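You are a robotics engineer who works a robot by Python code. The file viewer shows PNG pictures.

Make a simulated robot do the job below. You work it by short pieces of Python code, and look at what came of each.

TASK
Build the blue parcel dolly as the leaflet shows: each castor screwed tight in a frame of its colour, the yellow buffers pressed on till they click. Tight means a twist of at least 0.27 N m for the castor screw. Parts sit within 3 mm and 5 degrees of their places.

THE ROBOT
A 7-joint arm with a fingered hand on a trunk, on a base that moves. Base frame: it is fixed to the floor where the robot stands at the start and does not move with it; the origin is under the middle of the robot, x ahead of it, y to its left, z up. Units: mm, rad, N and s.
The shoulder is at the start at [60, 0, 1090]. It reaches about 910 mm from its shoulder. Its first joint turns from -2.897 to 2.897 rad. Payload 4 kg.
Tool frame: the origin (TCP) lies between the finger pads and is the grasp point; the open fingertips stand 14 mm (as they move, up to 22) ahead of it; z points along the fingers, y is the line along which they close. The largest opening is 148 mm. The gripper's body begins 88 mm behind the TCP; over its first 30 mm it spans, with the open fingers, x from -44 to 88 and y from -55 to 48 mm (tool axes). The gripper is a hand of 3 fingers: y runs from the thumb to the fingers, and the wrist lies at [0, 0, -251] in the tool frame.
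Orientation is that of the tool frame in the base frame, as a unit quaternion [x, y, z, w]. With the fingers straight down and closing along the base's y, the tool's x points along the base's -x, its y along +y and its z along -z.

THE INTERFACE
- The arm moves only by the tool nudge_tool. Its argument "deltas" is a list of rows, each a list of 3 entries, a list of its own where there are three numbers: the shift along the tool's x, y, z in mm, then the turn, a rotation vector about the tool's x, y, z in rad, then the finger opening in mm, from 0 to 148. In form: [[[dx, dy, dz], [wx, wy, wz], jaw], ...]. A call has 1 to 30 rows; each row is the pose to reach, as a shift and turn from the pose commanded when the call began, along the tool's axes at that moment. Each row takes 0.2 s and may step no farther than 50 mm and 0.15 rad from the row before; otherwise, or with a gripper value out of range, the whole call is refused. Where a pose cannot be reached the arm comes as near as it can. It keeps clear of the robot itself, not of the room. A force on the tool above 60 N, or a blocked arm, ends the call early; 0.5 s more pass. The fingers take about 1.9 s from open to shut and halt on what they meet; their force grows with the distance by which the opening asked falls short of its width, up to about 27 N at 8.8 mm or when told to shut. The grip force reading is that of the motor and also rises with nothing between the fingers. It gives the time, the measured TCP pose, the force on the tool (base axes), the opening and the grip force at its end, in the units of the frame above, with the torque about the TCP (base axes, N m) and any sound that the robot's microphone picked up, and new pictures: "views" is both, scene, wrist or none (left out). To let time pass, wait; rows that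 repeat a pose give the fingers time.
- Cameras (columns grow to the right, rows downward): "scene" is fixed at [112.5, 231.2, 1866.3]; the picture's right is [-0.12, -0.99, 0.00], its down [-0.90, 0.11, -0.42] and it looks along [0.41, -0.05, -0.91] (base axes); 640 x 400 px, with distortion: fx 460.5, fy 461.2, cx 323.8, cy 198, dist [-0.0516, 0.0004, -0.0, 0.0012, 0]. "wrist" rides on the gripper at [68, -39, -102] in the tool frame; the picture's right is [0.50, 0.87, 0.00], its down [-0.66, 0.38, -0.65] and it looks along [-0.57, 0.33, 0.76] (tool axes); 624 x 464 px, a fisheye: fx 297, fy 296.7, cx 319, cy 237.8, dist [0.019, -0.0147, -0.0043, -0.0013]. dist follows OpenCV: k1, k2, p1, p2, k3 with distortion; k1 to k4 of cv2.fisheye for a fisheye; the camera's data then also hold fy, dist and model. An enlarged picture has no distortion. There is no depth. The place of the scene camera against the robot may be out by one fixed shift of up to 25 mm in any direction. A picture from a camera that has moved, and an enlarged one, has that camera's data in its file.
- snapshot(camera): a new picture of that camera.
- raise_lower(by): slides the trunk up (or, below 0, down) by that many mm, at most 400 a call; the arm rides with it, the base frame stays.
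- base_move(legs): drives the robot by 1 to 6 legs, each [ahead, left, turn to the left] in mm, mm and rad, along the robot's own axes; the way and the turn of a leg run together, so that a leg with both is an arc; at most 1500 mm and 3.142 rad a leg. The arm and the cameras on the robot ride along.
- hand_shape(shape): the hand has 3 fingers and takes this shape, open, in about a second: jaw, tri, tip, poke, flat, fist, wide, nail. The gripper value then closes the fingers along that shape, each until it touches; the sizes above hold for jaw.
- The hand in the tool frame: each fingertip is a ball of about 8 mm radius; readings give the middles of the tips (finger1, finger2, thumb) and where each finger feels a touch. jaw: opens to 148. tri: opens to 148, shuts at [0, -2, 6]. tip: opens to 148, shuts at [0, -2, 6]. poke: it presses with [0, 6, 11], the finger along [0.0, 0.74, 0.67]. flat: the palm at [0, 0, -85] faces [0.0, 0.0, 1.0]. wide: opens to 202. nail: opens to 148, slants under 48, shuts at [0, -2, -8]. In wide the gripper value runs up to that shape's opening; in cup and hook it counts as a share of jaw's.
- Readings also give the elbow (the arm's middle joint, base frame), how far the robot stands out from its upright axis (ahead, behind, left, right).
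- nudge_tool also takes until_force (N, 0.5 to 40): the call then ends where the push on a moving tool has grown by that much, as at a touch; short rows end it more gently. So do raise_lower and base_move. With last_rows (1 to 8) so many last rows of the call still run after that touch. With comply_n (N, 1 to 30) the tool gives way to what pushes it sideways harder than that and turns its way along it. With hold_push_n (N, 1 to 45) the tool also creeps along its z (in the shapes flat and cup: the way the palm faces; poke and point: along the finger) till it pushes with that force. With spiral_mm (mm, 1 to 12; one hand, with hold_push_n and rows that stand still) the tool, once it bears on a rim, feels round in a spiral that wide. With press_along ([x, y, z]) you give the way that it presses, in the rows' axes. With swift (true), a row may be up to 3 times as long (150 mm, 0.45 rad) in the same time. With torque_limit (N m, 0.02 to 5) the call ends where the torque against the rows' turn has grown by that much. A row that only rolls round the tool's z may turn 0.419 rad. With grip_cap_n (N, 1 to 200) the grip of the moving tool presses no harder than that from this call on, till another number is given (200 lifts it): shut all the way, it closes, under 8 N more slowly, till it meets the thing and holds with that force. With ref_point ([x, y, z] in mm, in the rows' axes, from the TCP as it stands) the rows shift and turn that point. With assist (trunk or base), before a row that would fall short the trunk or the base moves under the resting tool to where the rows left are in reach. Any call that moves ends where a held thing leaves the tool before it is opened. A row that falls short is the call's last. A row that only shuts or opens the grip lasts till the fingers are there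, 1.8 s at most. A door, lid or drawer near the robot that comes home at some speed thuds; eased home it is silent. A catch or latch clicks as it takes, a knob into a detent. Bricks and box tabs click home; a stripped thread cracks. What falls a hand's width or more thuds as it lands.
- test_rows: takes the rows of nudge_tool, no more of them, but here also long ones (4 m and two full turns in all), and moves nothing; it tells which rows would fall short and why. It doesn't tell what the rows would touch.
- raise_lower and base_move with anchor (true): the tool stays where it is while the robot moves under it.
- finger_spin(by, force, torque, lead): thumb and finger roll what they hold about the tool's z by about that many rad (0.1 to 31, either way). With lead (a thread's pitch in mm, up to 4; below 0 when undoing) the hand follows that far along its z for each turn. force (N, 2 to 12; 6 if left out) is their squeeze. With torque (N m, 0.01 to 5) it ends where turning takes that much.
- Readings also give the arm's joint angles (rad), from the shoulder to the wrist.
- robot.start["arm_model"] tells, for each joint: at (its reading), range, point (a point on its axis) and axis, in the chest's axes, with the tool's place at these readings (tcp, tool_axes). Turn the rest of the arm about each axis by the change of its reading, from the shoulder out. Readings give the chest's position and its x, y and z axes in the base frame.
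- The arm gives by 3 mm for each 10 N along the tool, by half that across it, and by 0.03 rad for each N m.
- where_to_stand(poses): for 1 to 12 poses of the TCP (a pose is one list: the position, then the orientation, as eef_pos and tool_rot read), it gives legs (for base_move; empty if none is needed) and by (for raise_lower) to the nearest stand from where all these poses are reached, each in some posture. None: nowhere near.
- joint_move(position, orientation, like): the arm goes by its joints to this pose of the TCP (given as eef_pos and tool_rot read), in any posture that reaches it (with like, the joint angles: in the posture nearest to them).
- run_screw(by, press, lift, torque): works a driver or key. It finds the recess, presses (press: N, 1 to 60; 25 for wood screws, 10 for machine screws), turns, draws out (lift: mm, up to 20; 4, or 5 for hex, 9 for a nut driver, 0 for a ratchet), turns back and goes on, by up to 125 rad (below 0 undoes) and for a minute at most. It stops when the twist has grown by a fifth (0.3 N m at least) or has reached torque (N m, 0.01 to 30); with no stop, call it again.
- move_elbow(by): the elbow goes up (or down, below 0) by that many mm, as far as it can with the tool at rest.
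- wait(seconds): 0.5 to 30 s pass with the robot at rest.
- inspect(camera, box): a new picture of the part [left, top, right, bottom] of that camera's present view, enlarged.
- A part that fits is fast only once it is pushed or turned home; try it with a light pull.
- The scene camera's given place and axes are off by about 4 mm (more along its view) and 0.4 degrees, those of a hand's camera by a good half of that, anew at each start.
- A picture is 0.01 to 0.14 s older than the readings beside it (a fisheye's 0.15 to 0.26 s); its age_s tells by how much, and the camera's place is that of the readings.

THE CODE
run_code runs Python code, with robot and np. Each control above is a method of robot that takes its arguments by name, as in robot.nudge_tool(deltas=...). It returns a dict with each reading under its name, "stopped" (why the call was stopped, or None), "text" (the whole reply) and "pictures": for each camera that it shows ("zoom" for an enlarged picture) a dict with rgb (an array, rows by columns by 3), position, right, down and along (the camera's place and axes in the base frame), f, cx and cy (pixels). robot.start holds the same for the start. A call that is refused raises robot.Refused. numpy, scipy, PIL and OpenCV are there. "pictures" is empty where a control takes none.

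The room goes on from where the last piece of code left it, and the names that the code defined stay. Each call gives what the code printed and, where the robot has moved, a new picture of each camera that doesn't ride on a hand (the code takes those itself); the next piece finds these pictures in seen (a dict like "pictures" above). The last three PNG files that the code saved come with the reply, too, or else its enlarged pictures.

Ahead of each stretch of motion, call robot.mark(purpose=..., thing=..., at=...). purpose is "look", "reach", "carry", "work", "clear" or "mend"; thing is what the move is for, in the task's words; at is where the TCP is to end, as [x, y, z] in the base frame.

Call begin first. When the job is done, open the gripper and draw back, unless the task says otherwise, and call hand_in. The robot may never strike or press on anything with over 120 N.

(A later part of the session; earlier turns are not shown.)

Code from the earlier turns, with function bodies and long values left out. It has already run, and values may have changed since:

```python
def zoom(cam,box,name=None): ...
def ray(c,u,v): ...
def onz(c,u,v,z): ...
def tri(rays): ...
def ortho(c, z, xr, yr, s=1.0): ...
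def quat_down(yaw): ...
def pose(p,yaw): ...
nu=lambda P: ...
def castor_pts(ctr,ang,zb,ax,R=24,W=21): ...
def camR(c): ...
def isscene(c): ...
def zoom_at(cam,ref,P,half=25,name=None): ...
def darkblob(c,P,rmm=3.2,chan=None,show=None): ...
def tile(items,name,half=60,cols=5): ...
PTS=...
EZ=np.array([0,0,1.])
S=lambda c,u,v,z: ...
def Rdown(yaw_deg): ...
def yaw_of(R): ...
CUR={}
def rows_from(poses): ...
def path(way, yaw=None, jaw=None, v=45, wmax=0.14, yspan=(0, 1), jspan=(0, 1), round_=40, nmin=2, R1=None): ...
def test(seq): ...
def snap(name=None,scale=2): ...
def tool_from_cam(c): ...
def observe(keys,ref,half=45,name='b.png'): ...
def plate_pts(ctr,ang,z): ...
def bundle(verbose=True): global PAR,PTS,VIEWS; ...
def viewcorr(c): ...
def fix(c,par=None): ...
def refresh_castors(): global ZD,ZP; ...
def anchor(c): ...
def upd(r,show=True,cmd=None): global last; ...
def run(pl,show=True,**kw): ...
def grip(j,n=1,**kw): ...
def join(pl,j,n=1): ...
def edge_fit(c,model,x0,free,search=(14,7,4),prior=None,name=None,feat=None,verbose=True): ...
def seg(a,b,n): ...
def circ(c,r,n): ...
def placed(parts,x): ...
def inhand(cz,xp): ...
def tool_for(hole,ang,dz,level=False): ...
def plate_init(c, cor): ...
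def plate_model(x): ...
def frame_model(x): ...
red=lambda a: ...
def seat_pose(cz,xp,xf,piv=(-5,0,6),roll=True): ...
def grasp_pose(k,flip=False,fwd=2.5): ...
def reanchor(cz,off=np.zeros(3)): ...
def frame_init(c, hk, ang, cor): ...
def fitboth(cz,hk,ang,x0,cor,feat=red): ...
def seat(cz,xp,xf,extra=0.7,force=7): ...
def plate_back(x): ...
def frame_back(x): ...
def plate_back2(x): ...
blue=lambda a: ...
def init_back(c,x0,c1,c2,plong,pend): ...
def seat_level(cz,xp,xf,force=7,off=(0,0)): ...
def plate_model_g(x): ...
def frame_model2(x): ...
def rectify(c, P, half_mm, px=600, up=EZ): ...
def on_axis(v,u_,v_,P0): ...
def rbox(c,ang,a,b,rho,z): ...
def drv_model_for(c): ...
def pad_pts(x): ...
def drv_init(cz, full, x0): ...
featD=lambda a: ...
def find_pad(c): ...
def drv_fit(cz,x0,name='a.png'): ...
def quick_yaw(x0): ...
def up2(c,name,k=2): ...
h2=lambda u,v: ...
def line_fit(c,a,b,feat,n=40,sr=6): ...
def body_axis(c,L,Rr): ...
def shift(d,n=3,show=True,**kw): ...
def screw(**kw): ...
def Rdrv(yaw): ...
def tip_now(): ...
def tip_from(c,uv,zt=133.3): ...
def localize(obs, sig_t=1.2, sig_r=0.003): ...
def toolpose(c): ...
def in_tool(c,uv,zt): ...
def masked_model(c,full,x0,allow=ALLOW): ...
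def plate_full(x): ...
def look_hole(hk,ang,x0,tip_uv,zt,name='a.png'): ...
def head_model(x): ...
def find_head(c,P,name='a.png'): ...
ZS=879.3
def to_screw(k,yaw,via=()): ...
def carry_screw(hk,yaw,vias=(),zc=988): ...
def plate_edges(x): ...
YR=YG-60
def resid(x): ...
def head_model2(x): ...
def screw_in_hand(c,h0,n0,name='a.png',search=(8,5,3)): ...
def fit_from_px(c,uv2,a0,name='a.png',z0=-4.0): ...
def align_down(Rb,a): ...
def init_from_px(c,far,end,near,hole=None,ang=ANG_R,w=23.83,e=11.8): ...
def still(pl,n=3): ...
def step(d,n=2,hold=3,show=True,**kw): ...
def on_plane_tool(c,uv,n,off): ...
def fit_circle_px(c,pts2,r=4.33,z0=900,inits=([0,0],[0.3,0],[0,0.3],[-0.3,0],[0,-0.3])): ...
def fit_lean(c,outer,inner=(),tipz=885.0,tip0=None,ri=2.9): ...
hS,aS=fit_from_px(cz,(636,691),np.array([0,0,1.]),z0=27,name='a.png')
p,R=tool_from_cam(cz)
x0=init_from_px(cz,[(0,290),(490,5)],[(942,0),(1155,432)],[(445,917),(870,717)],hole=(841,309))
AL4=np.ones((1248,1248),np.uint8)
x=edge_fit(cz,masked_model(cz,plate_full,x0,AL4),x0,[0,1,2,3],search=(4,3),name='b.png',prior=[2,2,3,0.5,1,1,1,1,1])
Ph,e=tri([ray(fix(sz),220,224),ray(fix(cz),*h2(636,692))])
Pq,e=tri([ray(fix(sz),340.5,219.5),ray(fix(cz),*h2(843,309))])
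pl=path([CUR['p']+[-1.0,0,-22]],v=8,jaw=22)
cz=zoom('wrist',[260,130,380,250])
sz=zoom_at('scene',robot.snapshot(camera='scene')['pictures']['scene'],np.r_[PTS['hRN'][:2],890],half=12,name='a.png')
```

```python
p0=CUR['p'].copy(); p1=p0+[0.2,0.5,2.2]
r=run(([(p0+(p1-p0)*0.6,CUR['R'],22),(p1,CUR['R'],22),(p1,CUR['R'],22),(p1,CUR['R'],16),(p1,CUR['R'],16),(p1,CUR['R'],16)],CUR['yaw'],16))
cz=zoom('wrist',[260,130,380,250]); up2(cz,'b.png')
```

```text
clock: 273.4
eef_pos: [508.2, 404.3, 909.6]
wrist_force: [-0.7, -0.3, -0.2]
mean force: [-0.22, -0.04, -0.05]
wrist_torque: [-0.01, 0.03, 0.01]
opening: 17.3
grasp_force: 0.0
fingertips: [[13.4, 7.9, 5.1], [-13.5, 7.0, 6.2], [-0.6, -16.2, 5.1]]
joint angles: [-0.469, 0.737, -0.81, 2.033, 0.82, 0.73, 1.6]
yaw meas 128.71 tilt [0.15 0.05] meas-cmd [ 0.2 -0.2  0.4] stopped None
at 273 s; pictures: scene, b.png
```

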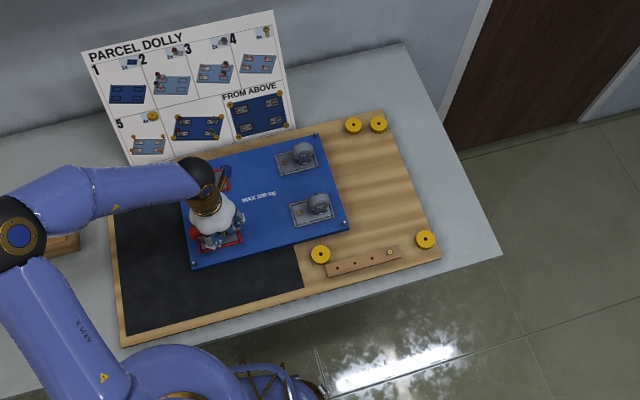

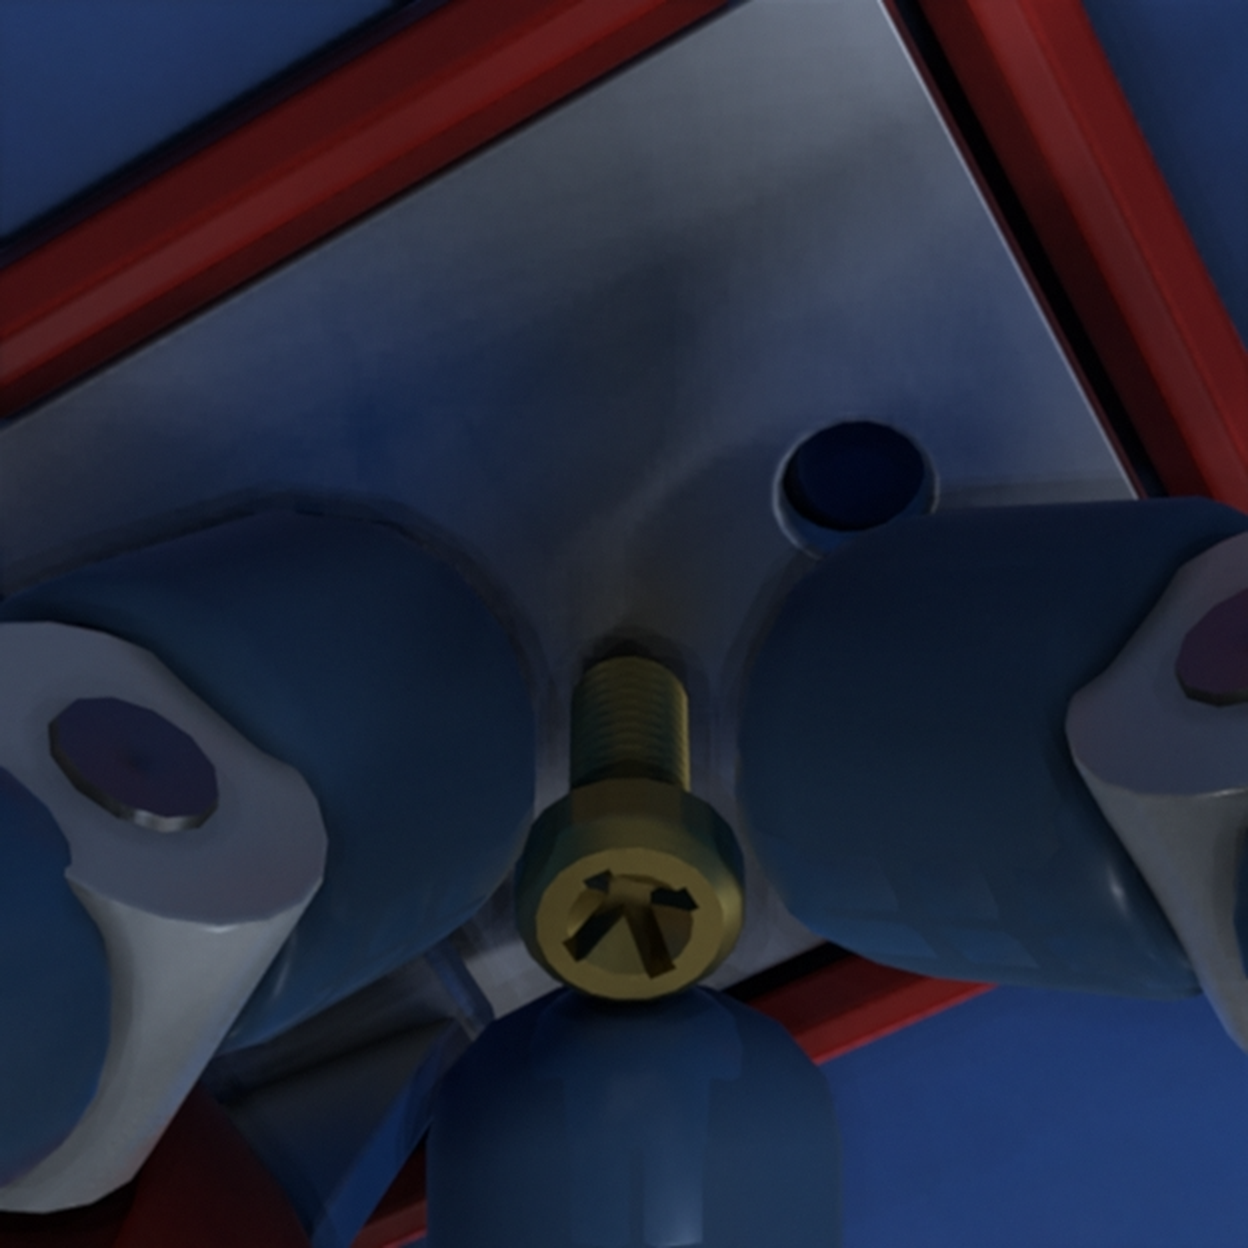

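```python
p1=CUR['p']-EZ*0.5
r=run(([(p1,CUR['R'],16)]+[(p1,CUR['R'],0)]*3,CUR['yaw'],0),grip_cap_n=7)
cz=zoom('wrist',[260,130,380,250]); up2(cz,'b.png')
```

```text
clock: 274.9
eef_pos: [508.3, 404.4, 909.1]
wrist_force: [0.1, 0.0, 1.3]
mean force: [-0.36, 0.14, 1.44]
wrist_torque: [0.02, -0.01, 0.02]
opening: 8.5
grasp_force: 7.1
fingertips: [[9.2, 4.9, 5.1], [-9.5, 4.7, 5.2], [0.0, -10.5, 4.5]]
touch: [[5.1, 3.3, 5.2], [-4.4, 3.0, 6.2], [0.4, -4.9, 6.0]]
joint angles: [-0.469, 0.738, -0.808, 2.032, 0.822, 0.728, 1.6]
yaw meas 128.71 tilt [0.15 0.05] meas-cmd [ 0.3 -0.1  0.4] stopped None
at 275 s; pictures: scene, b.png
```

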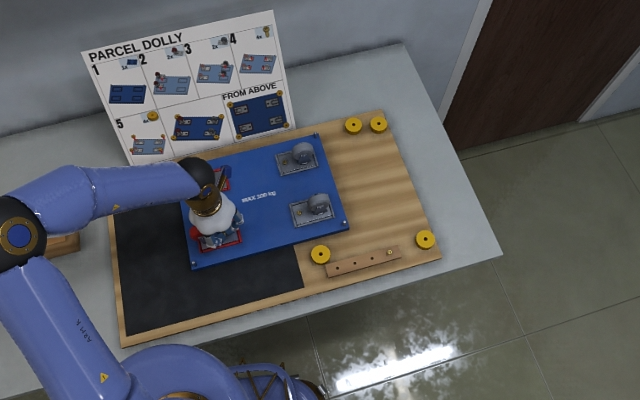

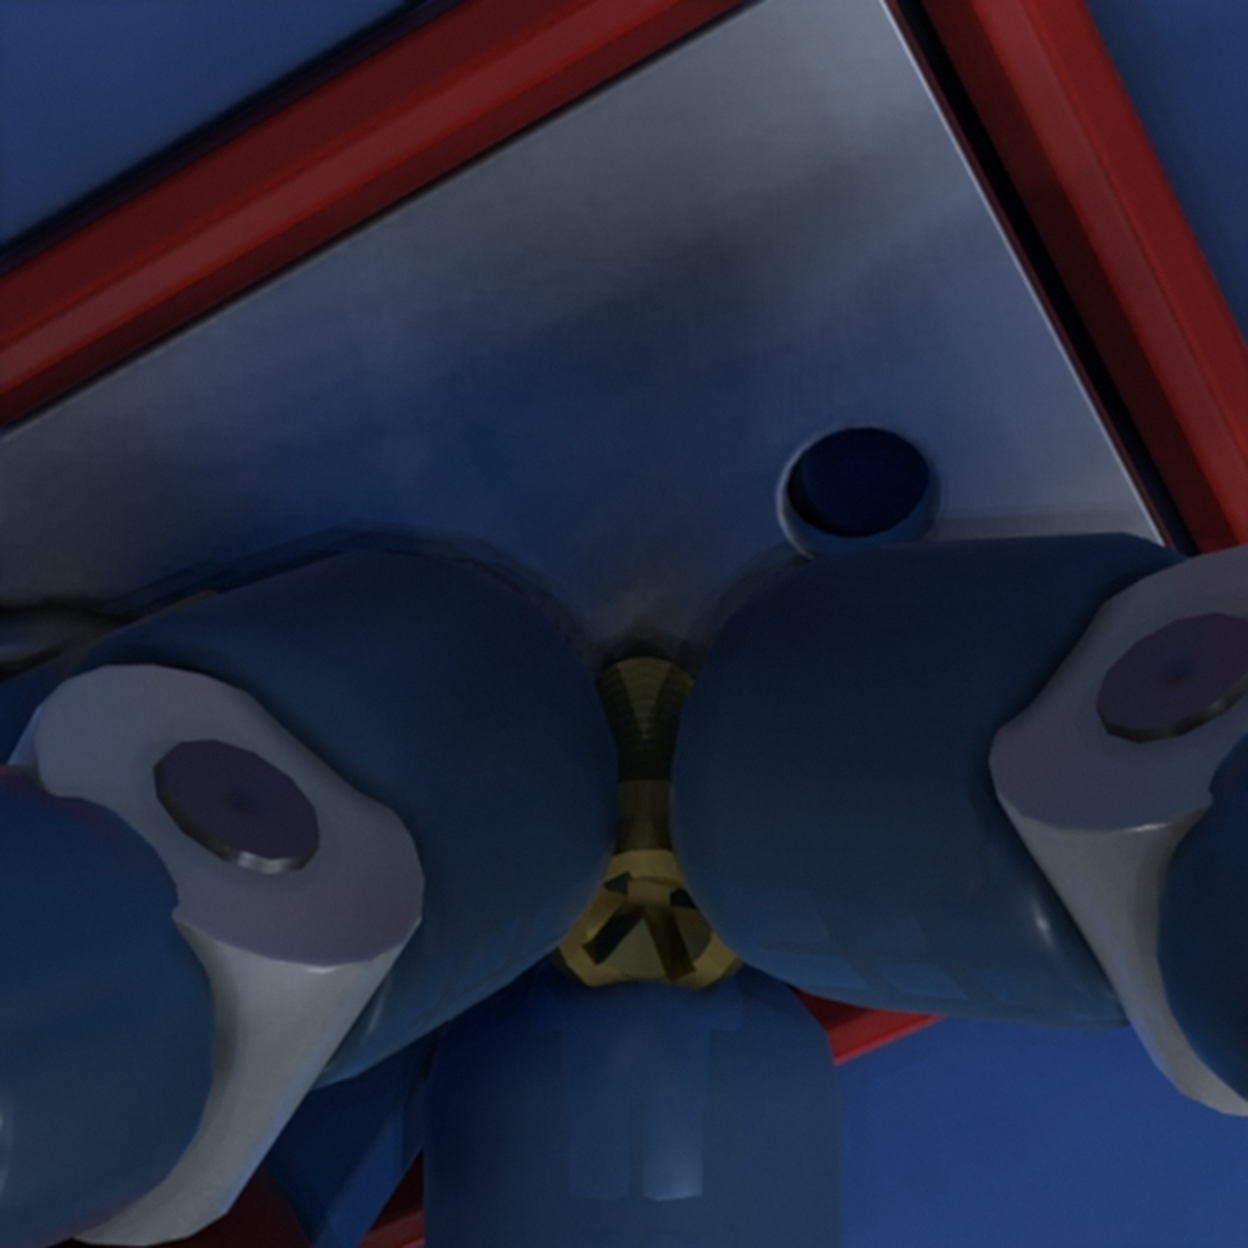

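```python
cc=fix(cz); zp=tool_from_cam(cz)[0][2]-25.5
T_=onz(cc,*h2(646,706),zp); H_=onz(cc,*h2(864,494),zp); d_=H_-T_; print(d_, in_tool(cz,h2(646,706),25.5))
p0=CUR['p'].copy()
robot.mark(purpose='carry',thing='castor screw',at=[float(a) for a in p0+d_-EZ*8])
pl=path([p0+EZ*4,p0+d_+EZ*4,p0+d_+EZ*2.5],v=6,round_=3)
r=run(still(pl,3))
cz=zoom('wrist',[260,130,380,250]); up2(cz,'b.png')
```

```text
[  7.51 -14.11   0.  ] [-0.79  0.73 25.5 ]
clock: 276.6
eef_pos: [515.7, 390.6, 909.8]
wrist_force: [0.3, 0.9, -0.4]
mean force: [0.06, -0.07, -0.29]
wrist_torque: [0.02, 0.01, 0.0]
opening: 8.5
grasp_force: 7.5
fingertips: [[9.2, 4.9, 5.1], [-9.5, 4.7, 5.2], [0.0, -10.5, 4.5]]
touch: [[5.8, 3.7, 5.3], [-4.2, 2.9, 5.9], [-0.6, -5.5, 5.7]]
joint angles: [-0.433, 0.752, -0.81, 1.997, 0.813, 0.75, 1.587]
yaw meas 128.71 tilt [0.15 0.05] meas-cmd [ 0.19  0.21 -1.4 ] stopped None
at 277 s; pictures: scene, b.png
```

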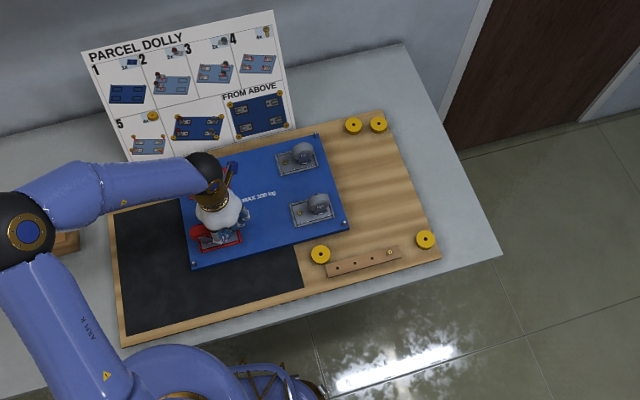

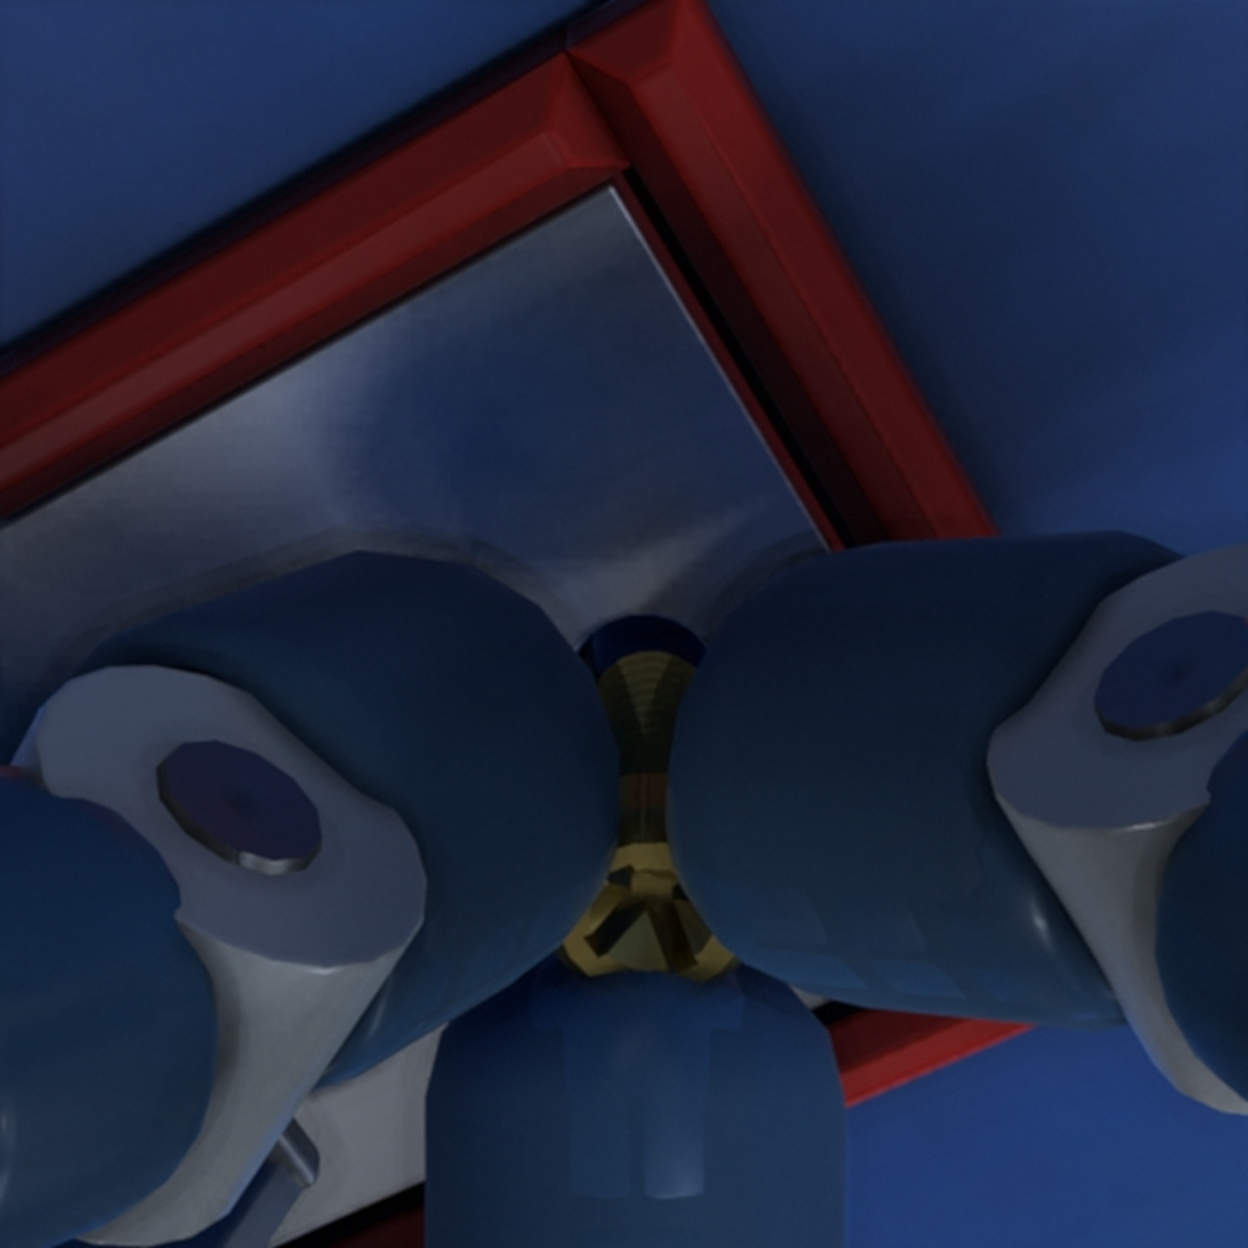

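```python
pl=path([np.r_[CUR['p'][:2],900.6]],v=4)
r=run(still(pl,2),until_force=2.5)
cz=zoom('wrist',[260,130,380,250]); up2(cz,'b.png')
```

```text
clock: 278.1
eef_pos: [513.7, 391.5, 900.7]
wrist_force: [0.1, -0.7, 0.6]
mean force: [0.01, 0.05, -0.16]
wrist_torque: [0.05, -0.01, -0.01]
opening: 8.0
grasp_force: 6.2
fingertips: [[9.9, 5.6, 4.7], [-9.5, 4.7, 5.2], [0.0, -10.5, 4.5]]
touch: [[5.2, 3.1, 5.8], [-4.8, 4.0, 5.7], [0.4, -4.8, 6.7]]
joint angles: [-0.415, 0.771, -0.787, 1.995, 0.834, 0.731, 1.571]
yaw meas 128.71 tilt [0.15 0.05] meas-cmd [-1.81  1.11  0.1 ] stopped None
at 278 s; pictures: scene, b.png
```

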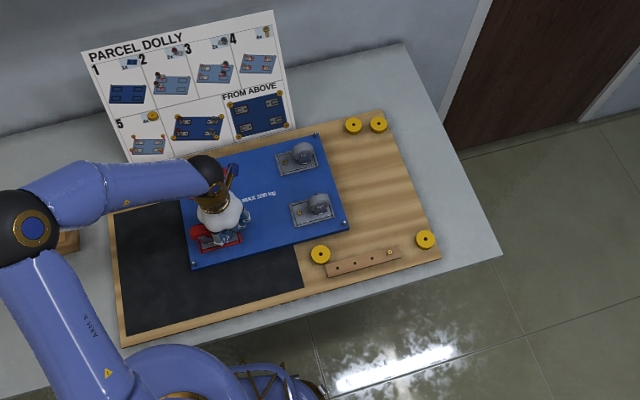

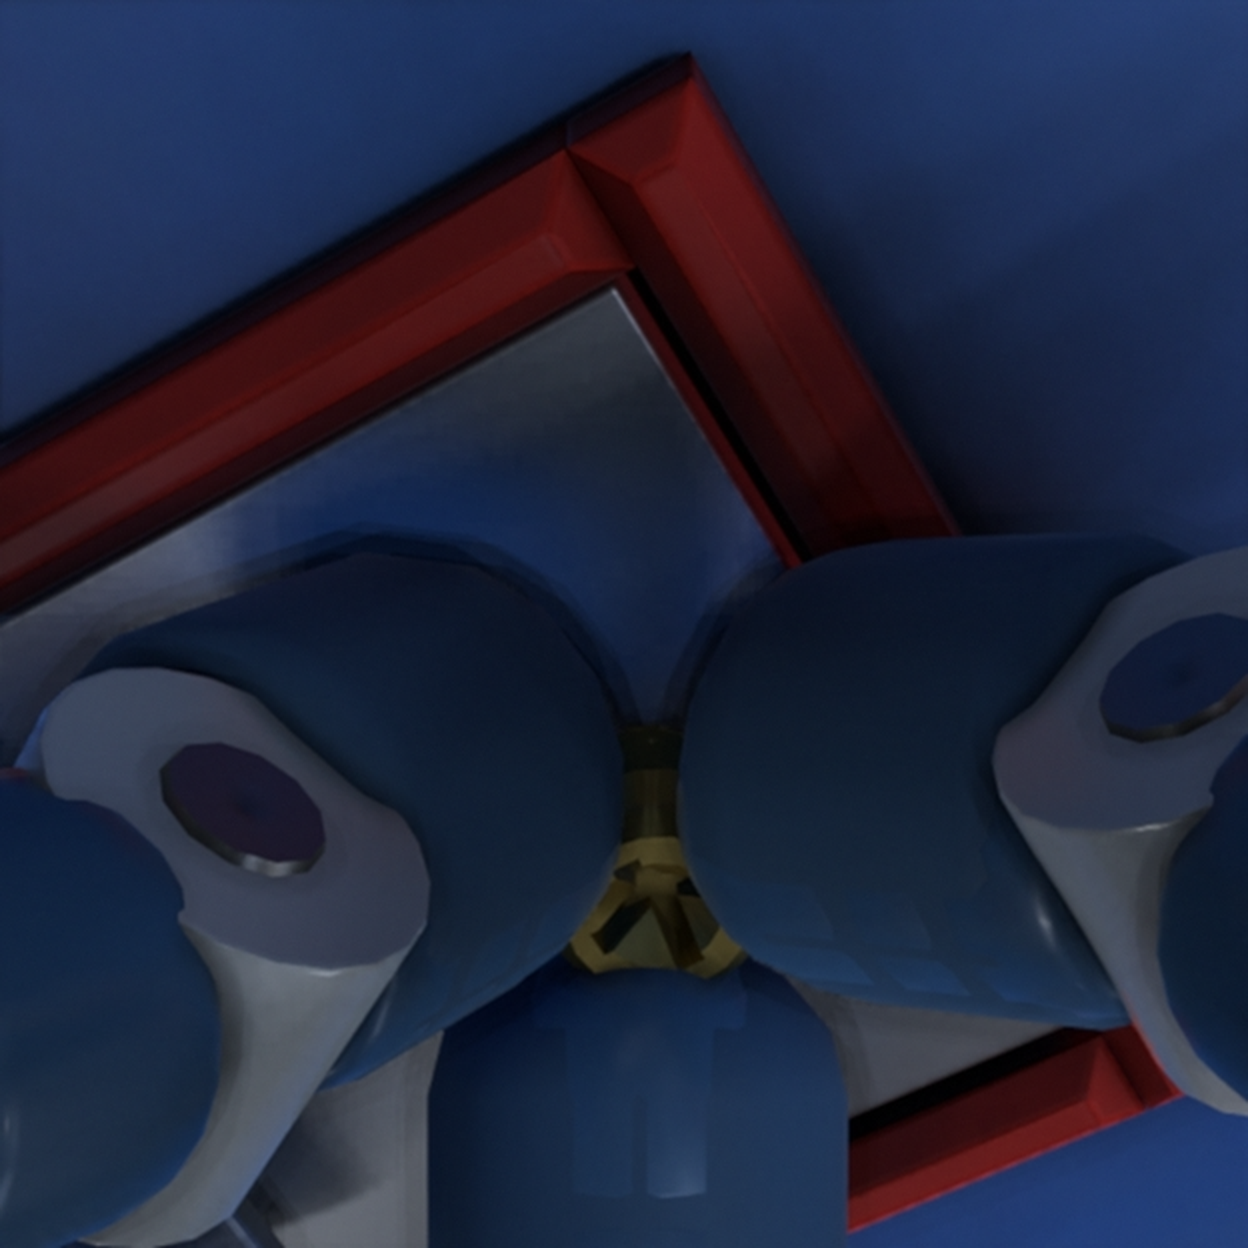

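```python
p0=CUR['p'].copy()
robot.mark(purpose='clear',thing='castor screw',at=[float(a) for a in p0+EZ*20])
Rc=CUR['R']
r=run(([(p0,Rc,16),(p0,Rc,22),(p0+EZ*3,Rc,22),(p0+EZ*11,Rc,22),(p0+EZ*19,Rc,22),(p0+EZ*20,Rc,22),(p0+EZ*20,Rc,22)],CUR['yaw'],22))
cz=zoom('wrist',[260,130,380,250]); up2(cz,'b.png')
```

```text
clock: 280.7
eef_pos: [513.9, 391.0, 920.3]
wrist_force: [0.7, -0.4, 0.2]
wrist_torque: [-0.02, 0.02, -0.02]
opening: 22.6
grasp_force: 0.0
fingertips: [[15.8, 9.6, 6.5], [-15.9, 8.7, 6.5], [-0.5, -17.6, 5.8]]
joint angles: [-0.447, 0.731, -0.829, 1.997, 0.789, 0.766, 1.604]
yaw meas 128.71 tilt [0.15 0.05] meas-cmd [-1.61  0.61 -0.3 ] stopped None
at 281 s; pictures: scene, b.png
```

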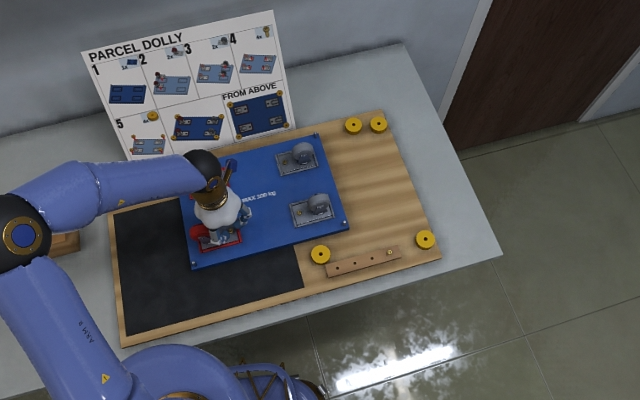

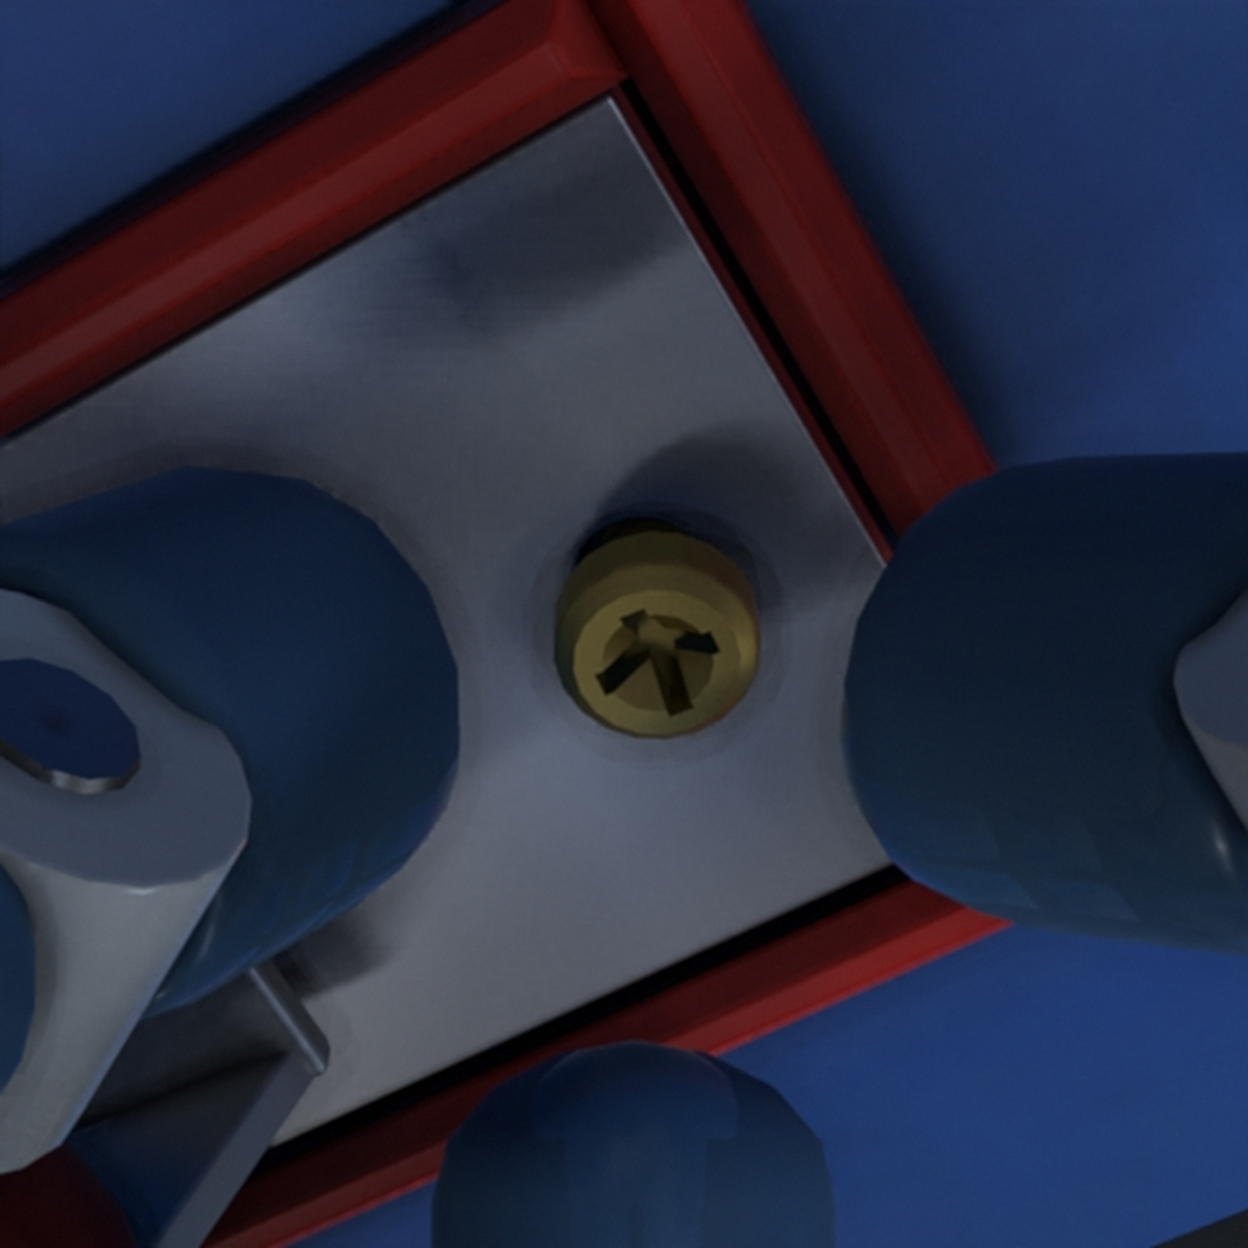

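```python
czRN=cz
g=np.r_[PTS['scr1'][:2],886]
robot.mark(purpose='reach',thing='castor screw',at=[float(a) for a in g])
p0=CUR['p'].copy()
pl=path([np.r_[p0[:2],948],np.r_[g[:2],948],g+EZ*15],yaw=YR,jaw=18,round_=35,v=40)
t=robot.test_rows(deltas=rows_from(still(pl,3)[0]))['text']; assert t.startswith('every'),t
r=run(still(pl,3))
cz=zoom('wrist',[260,130,380,250]); Ps=find_head(cz,np.r_[PTS['scr1'][:2],ZS]); p,R=tool_from_cam(cz)
print('screw vs map',Ps-PTS['scr1'],'hand',p,'screw in tool',R.inv().apply(Ps-p))
```

```text
clock: 284.0
eef_pos: [424.1, 44.0, 902.4]
wrist_force: [0.0, -0.1, -0.2]
mean force: [0.05, -0.34, -0.12]
wrist_torque: [0.0, 0.02, 0.05]
opening: 18.4
grasp_force: 0.1
fingertips: [[14.4, 8.8, 4.9], [-14.1, 8.1, 6.1], [-0.3, -17.5, 6.3]]
joint angles: [0.449, 1.011, -0.784, 1.475, 0.796, 0.986, 1.019]
yaw meas 128.82 tilt [ 0.   -0.26] meas-cmd [-1.11 -1.34  1.4 ] stopped None
fit n 40 of 40 med err px 0.19 [424.74  46.41 879.3    0.     0.     0.     4.31]
screw vs map [-0.47  1.06  1.26] hand [424.41  45.27 901.31] screw in tool [-0.79 -1.03 22.  ]
at 284 s; pictures: scene, a.png
```

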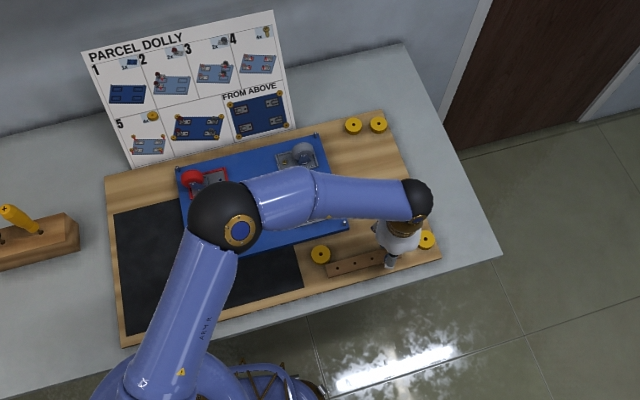

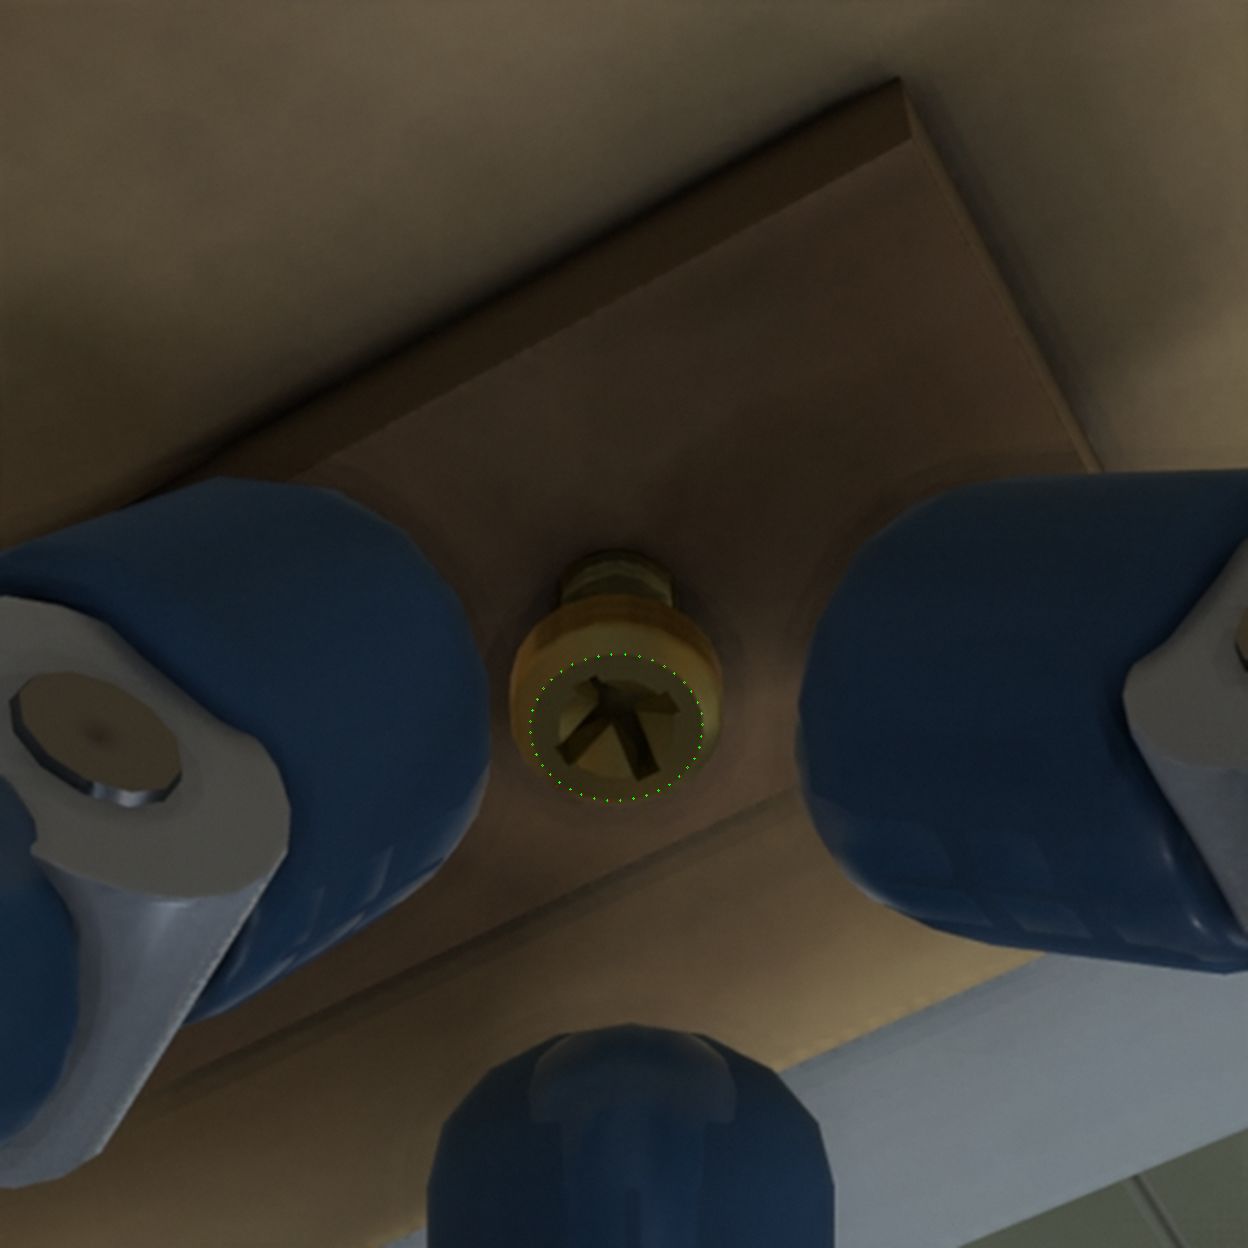

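```python
pl=path([CUR['p']+[0.3,0.5,-15.4]],v=8)
r=run(still(pl,2))
cz=zoom('wrist',[260,130,380,250]); up2(cz,'b.png')
```

```text
clock: 284.9
eef_pos: [424.5, 44.7, 887.0]
wrist_force: [0.4, -0.7, -0.4]
mean force: [0.39, 0.11, 0.02]
wrist_torque: [0.0, 0.01, -0.01]
opening: 18.4
grasp_force: 0.1
fingertips: [[14.4, 8.8, 4.9], [-14.1, 8.1, 6.1], [-0.3, -17.5, 6.3]]
joint angles: [0.457, 1.035, -0.764, 1.477, 0.81, 0.958, 1.012]
yaw meas 128.82 tilt [ 0.   -0.26] meas-cmd [-1.01 -1.14  1.4 ] stopped None
at 285 s; pictures: scene, b.png
```

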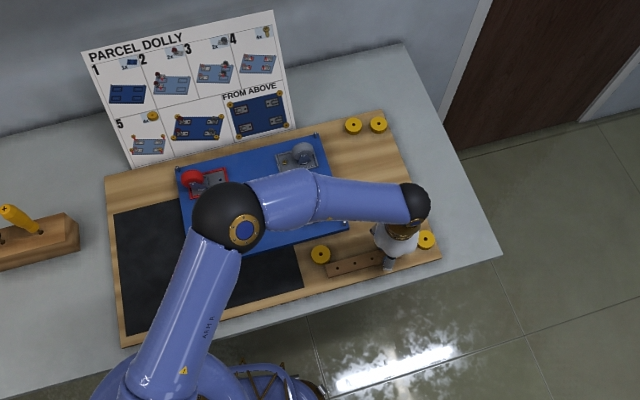

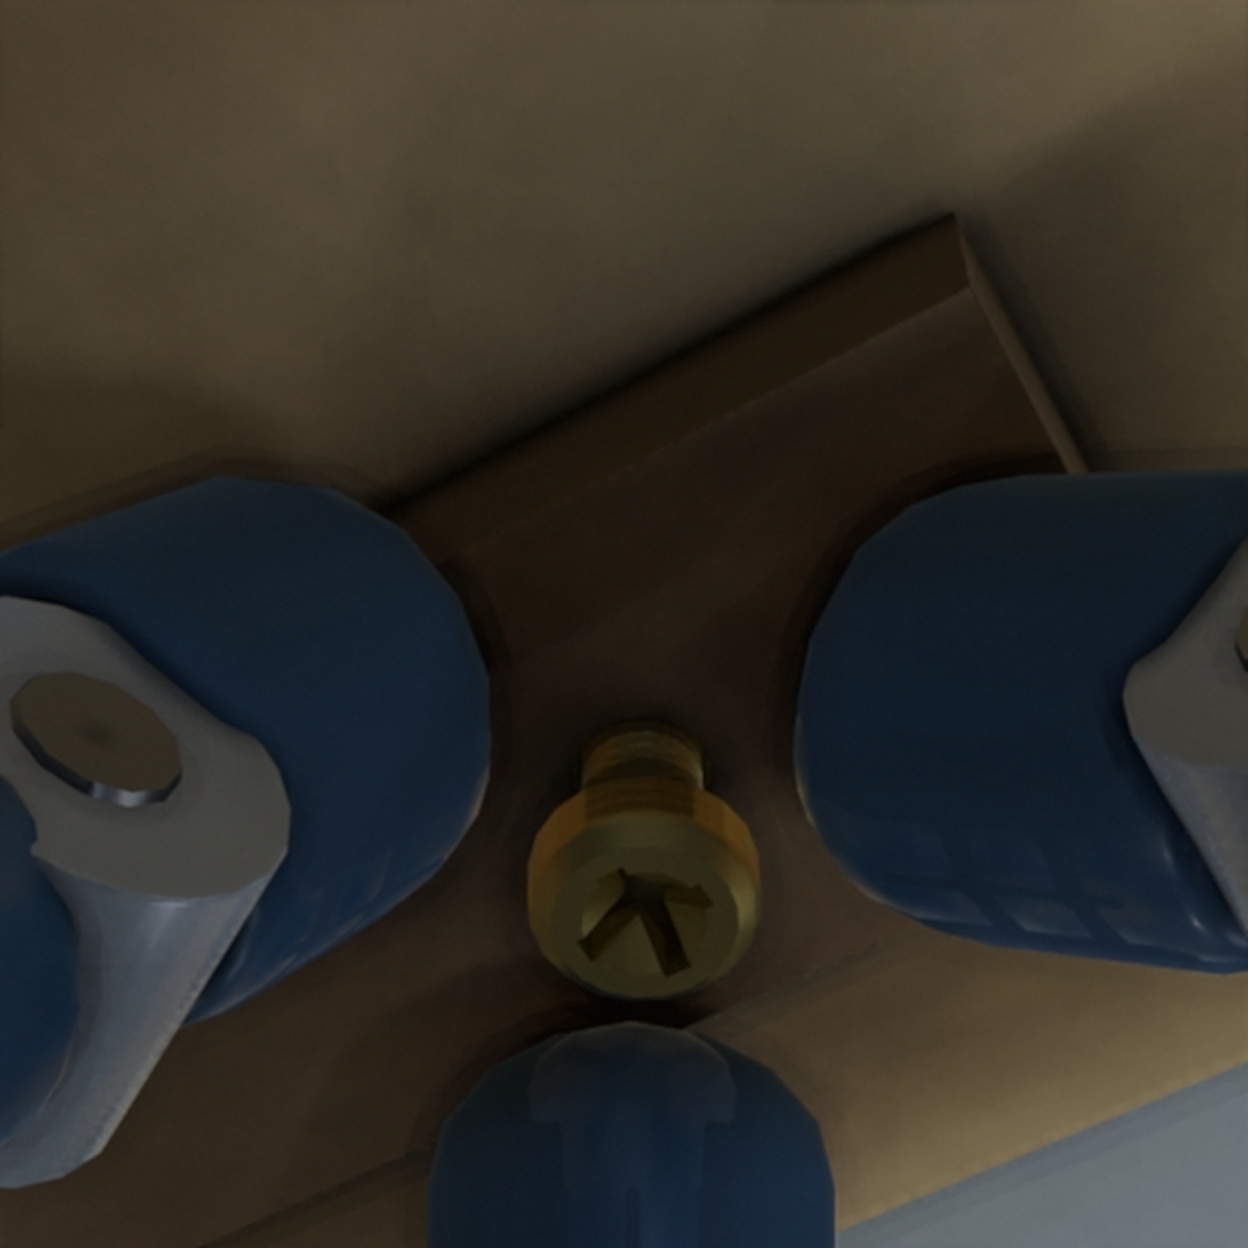

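```python
hS,aS=fit_from_px(cz,(645,920),np.array([0,0,1.]),z0=6,name=None)
p1=CUR['p']-EZ*0.3
r=run(([(p1,CUR['R'],0)]*3,CUR['yaw'],0),grip_cap_n=7)
cz=zoom('wrist',[260,130,380,250]); up2(cz,'b.png')
```

```text
fit n 47 of 60 med err px 0.25 [425.65  45.75 880.32   0.01  -0.01   4.33]
head tool [-0.63  0.35  6.49] tip tool [-0.95  0.39 24.79] axis tool [-0.02  0.    1.  ] world axis [ 0.01 -0.01  1.  ]
clock: 286.3
eef_pos: [424.6, 44.6, 887.2]
wrist_force: [-0.4, -0.2, -0.3]
mean force: [-0.6, -0.18, 0.17]
wrist_torque: [0.02, 0.0, 0.05]
opening: 6.9
grasp_force: 6.7
fingertips: [[9.6, 6.5, 4.2], [-10.3, 6.3, 5.2], [-0.2, -9.8, 6.7]]
touch: [[3.7, 2.8, 6.3], [-6.0, 3.6, 5.6], [0.0, -4.0, 6.2]]
joint angles: [0.457, 1.035, -0.764, 1.477, 0.81, 0.958, 1.012]
yaw meas 128.82 tilt [ 0.   -0.26] meas-cmd [-0.91 -1.24  1.9 ] stopped None
at 286 s; pictures: scene, b.png
```

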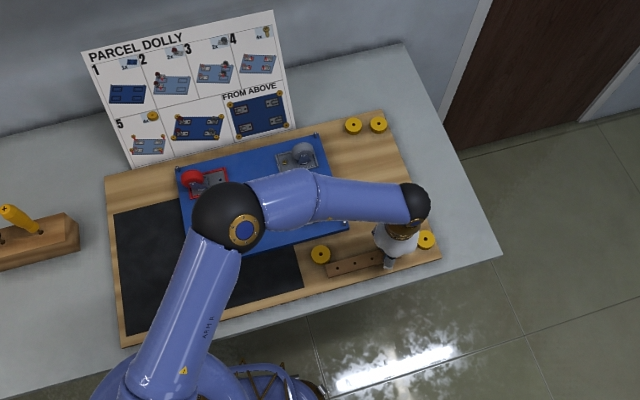

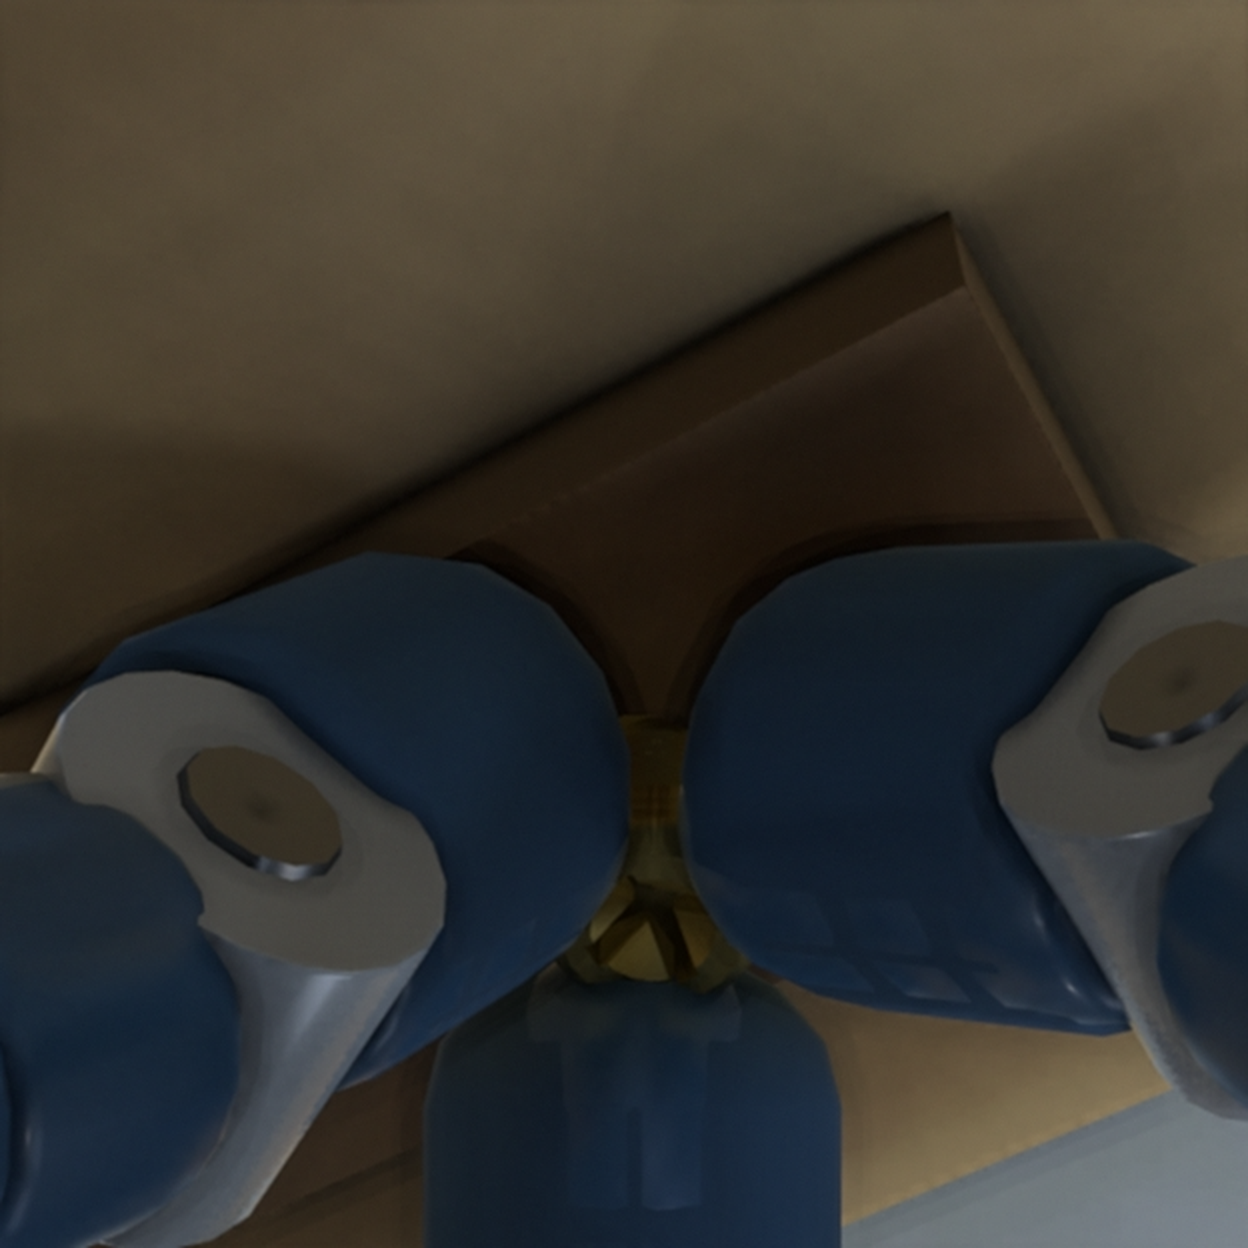

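```python
def carry_screw(hk,yaw,zh,zc=985,st=np.array([-0.8,0.7,26])):
    g=np.r_[(PTS[hk]-Rdown(yaw).apply(st))[:2],zh]
    p0=CUR['p'].copy(); R0=CUR['R']
    pre=[(p0+EZ*dz,R0,0) for dz in (3,9,18)]
    CUR['p']=p0+EZ*18
    pl=path([np.r_[p0[:2],zc],np.r_[g[:2],zc],g],yaw=yaw,round_=45,v=40,yspan=(0.1,0.85))
    CUR['p']=p0
    pl=still((pre+pl[0],pl[1],pl[2]),3)
    t=robot.test_rows(deltas=rows_from(pl[0][:30]))['text']
    assert t.startswith('every'),t
    robot.mark(purpose='carry',thing='castor screw',at=[float(a) for a in np.r_[g[:2],900.5]])
    return run(pl)
r=carry_screw('hRF',YR,914)
cz=zoom('wrist',[260,130,380,250]); up2(cz,'b.png')
```

```text
clock: 291.2
eef_pos: [647.9, 412.1, 913.8]
wrist_force: [-0.1, 0.3, -0.1]
mean force: [0.22, 0.27, -0.09]
wrist_torque: [-0.01, -0.01, 0.0]
opening: 6.9
grasp_force: 7.2
fingertips: [[9.6, 6.5, 4.2], [-10.3, 6.3, 5.2], [0.2, -8.9, 5.3]]
touch: [[5.7, 4.0, 6.2], [-5.4, 4.2, 5.6], [-0.2, -4.1, 6.1]]
joint angles: [-0.353, 1.016, -0.789, 1.417, 0.773, 1.03, 1.866]
yaw meas 128.82 tilt [ 0.   -0.26] meas-cmd [-1.25  0.53 -0.2 ] stopped None
at 291 s; pictures: scene, b.png
```

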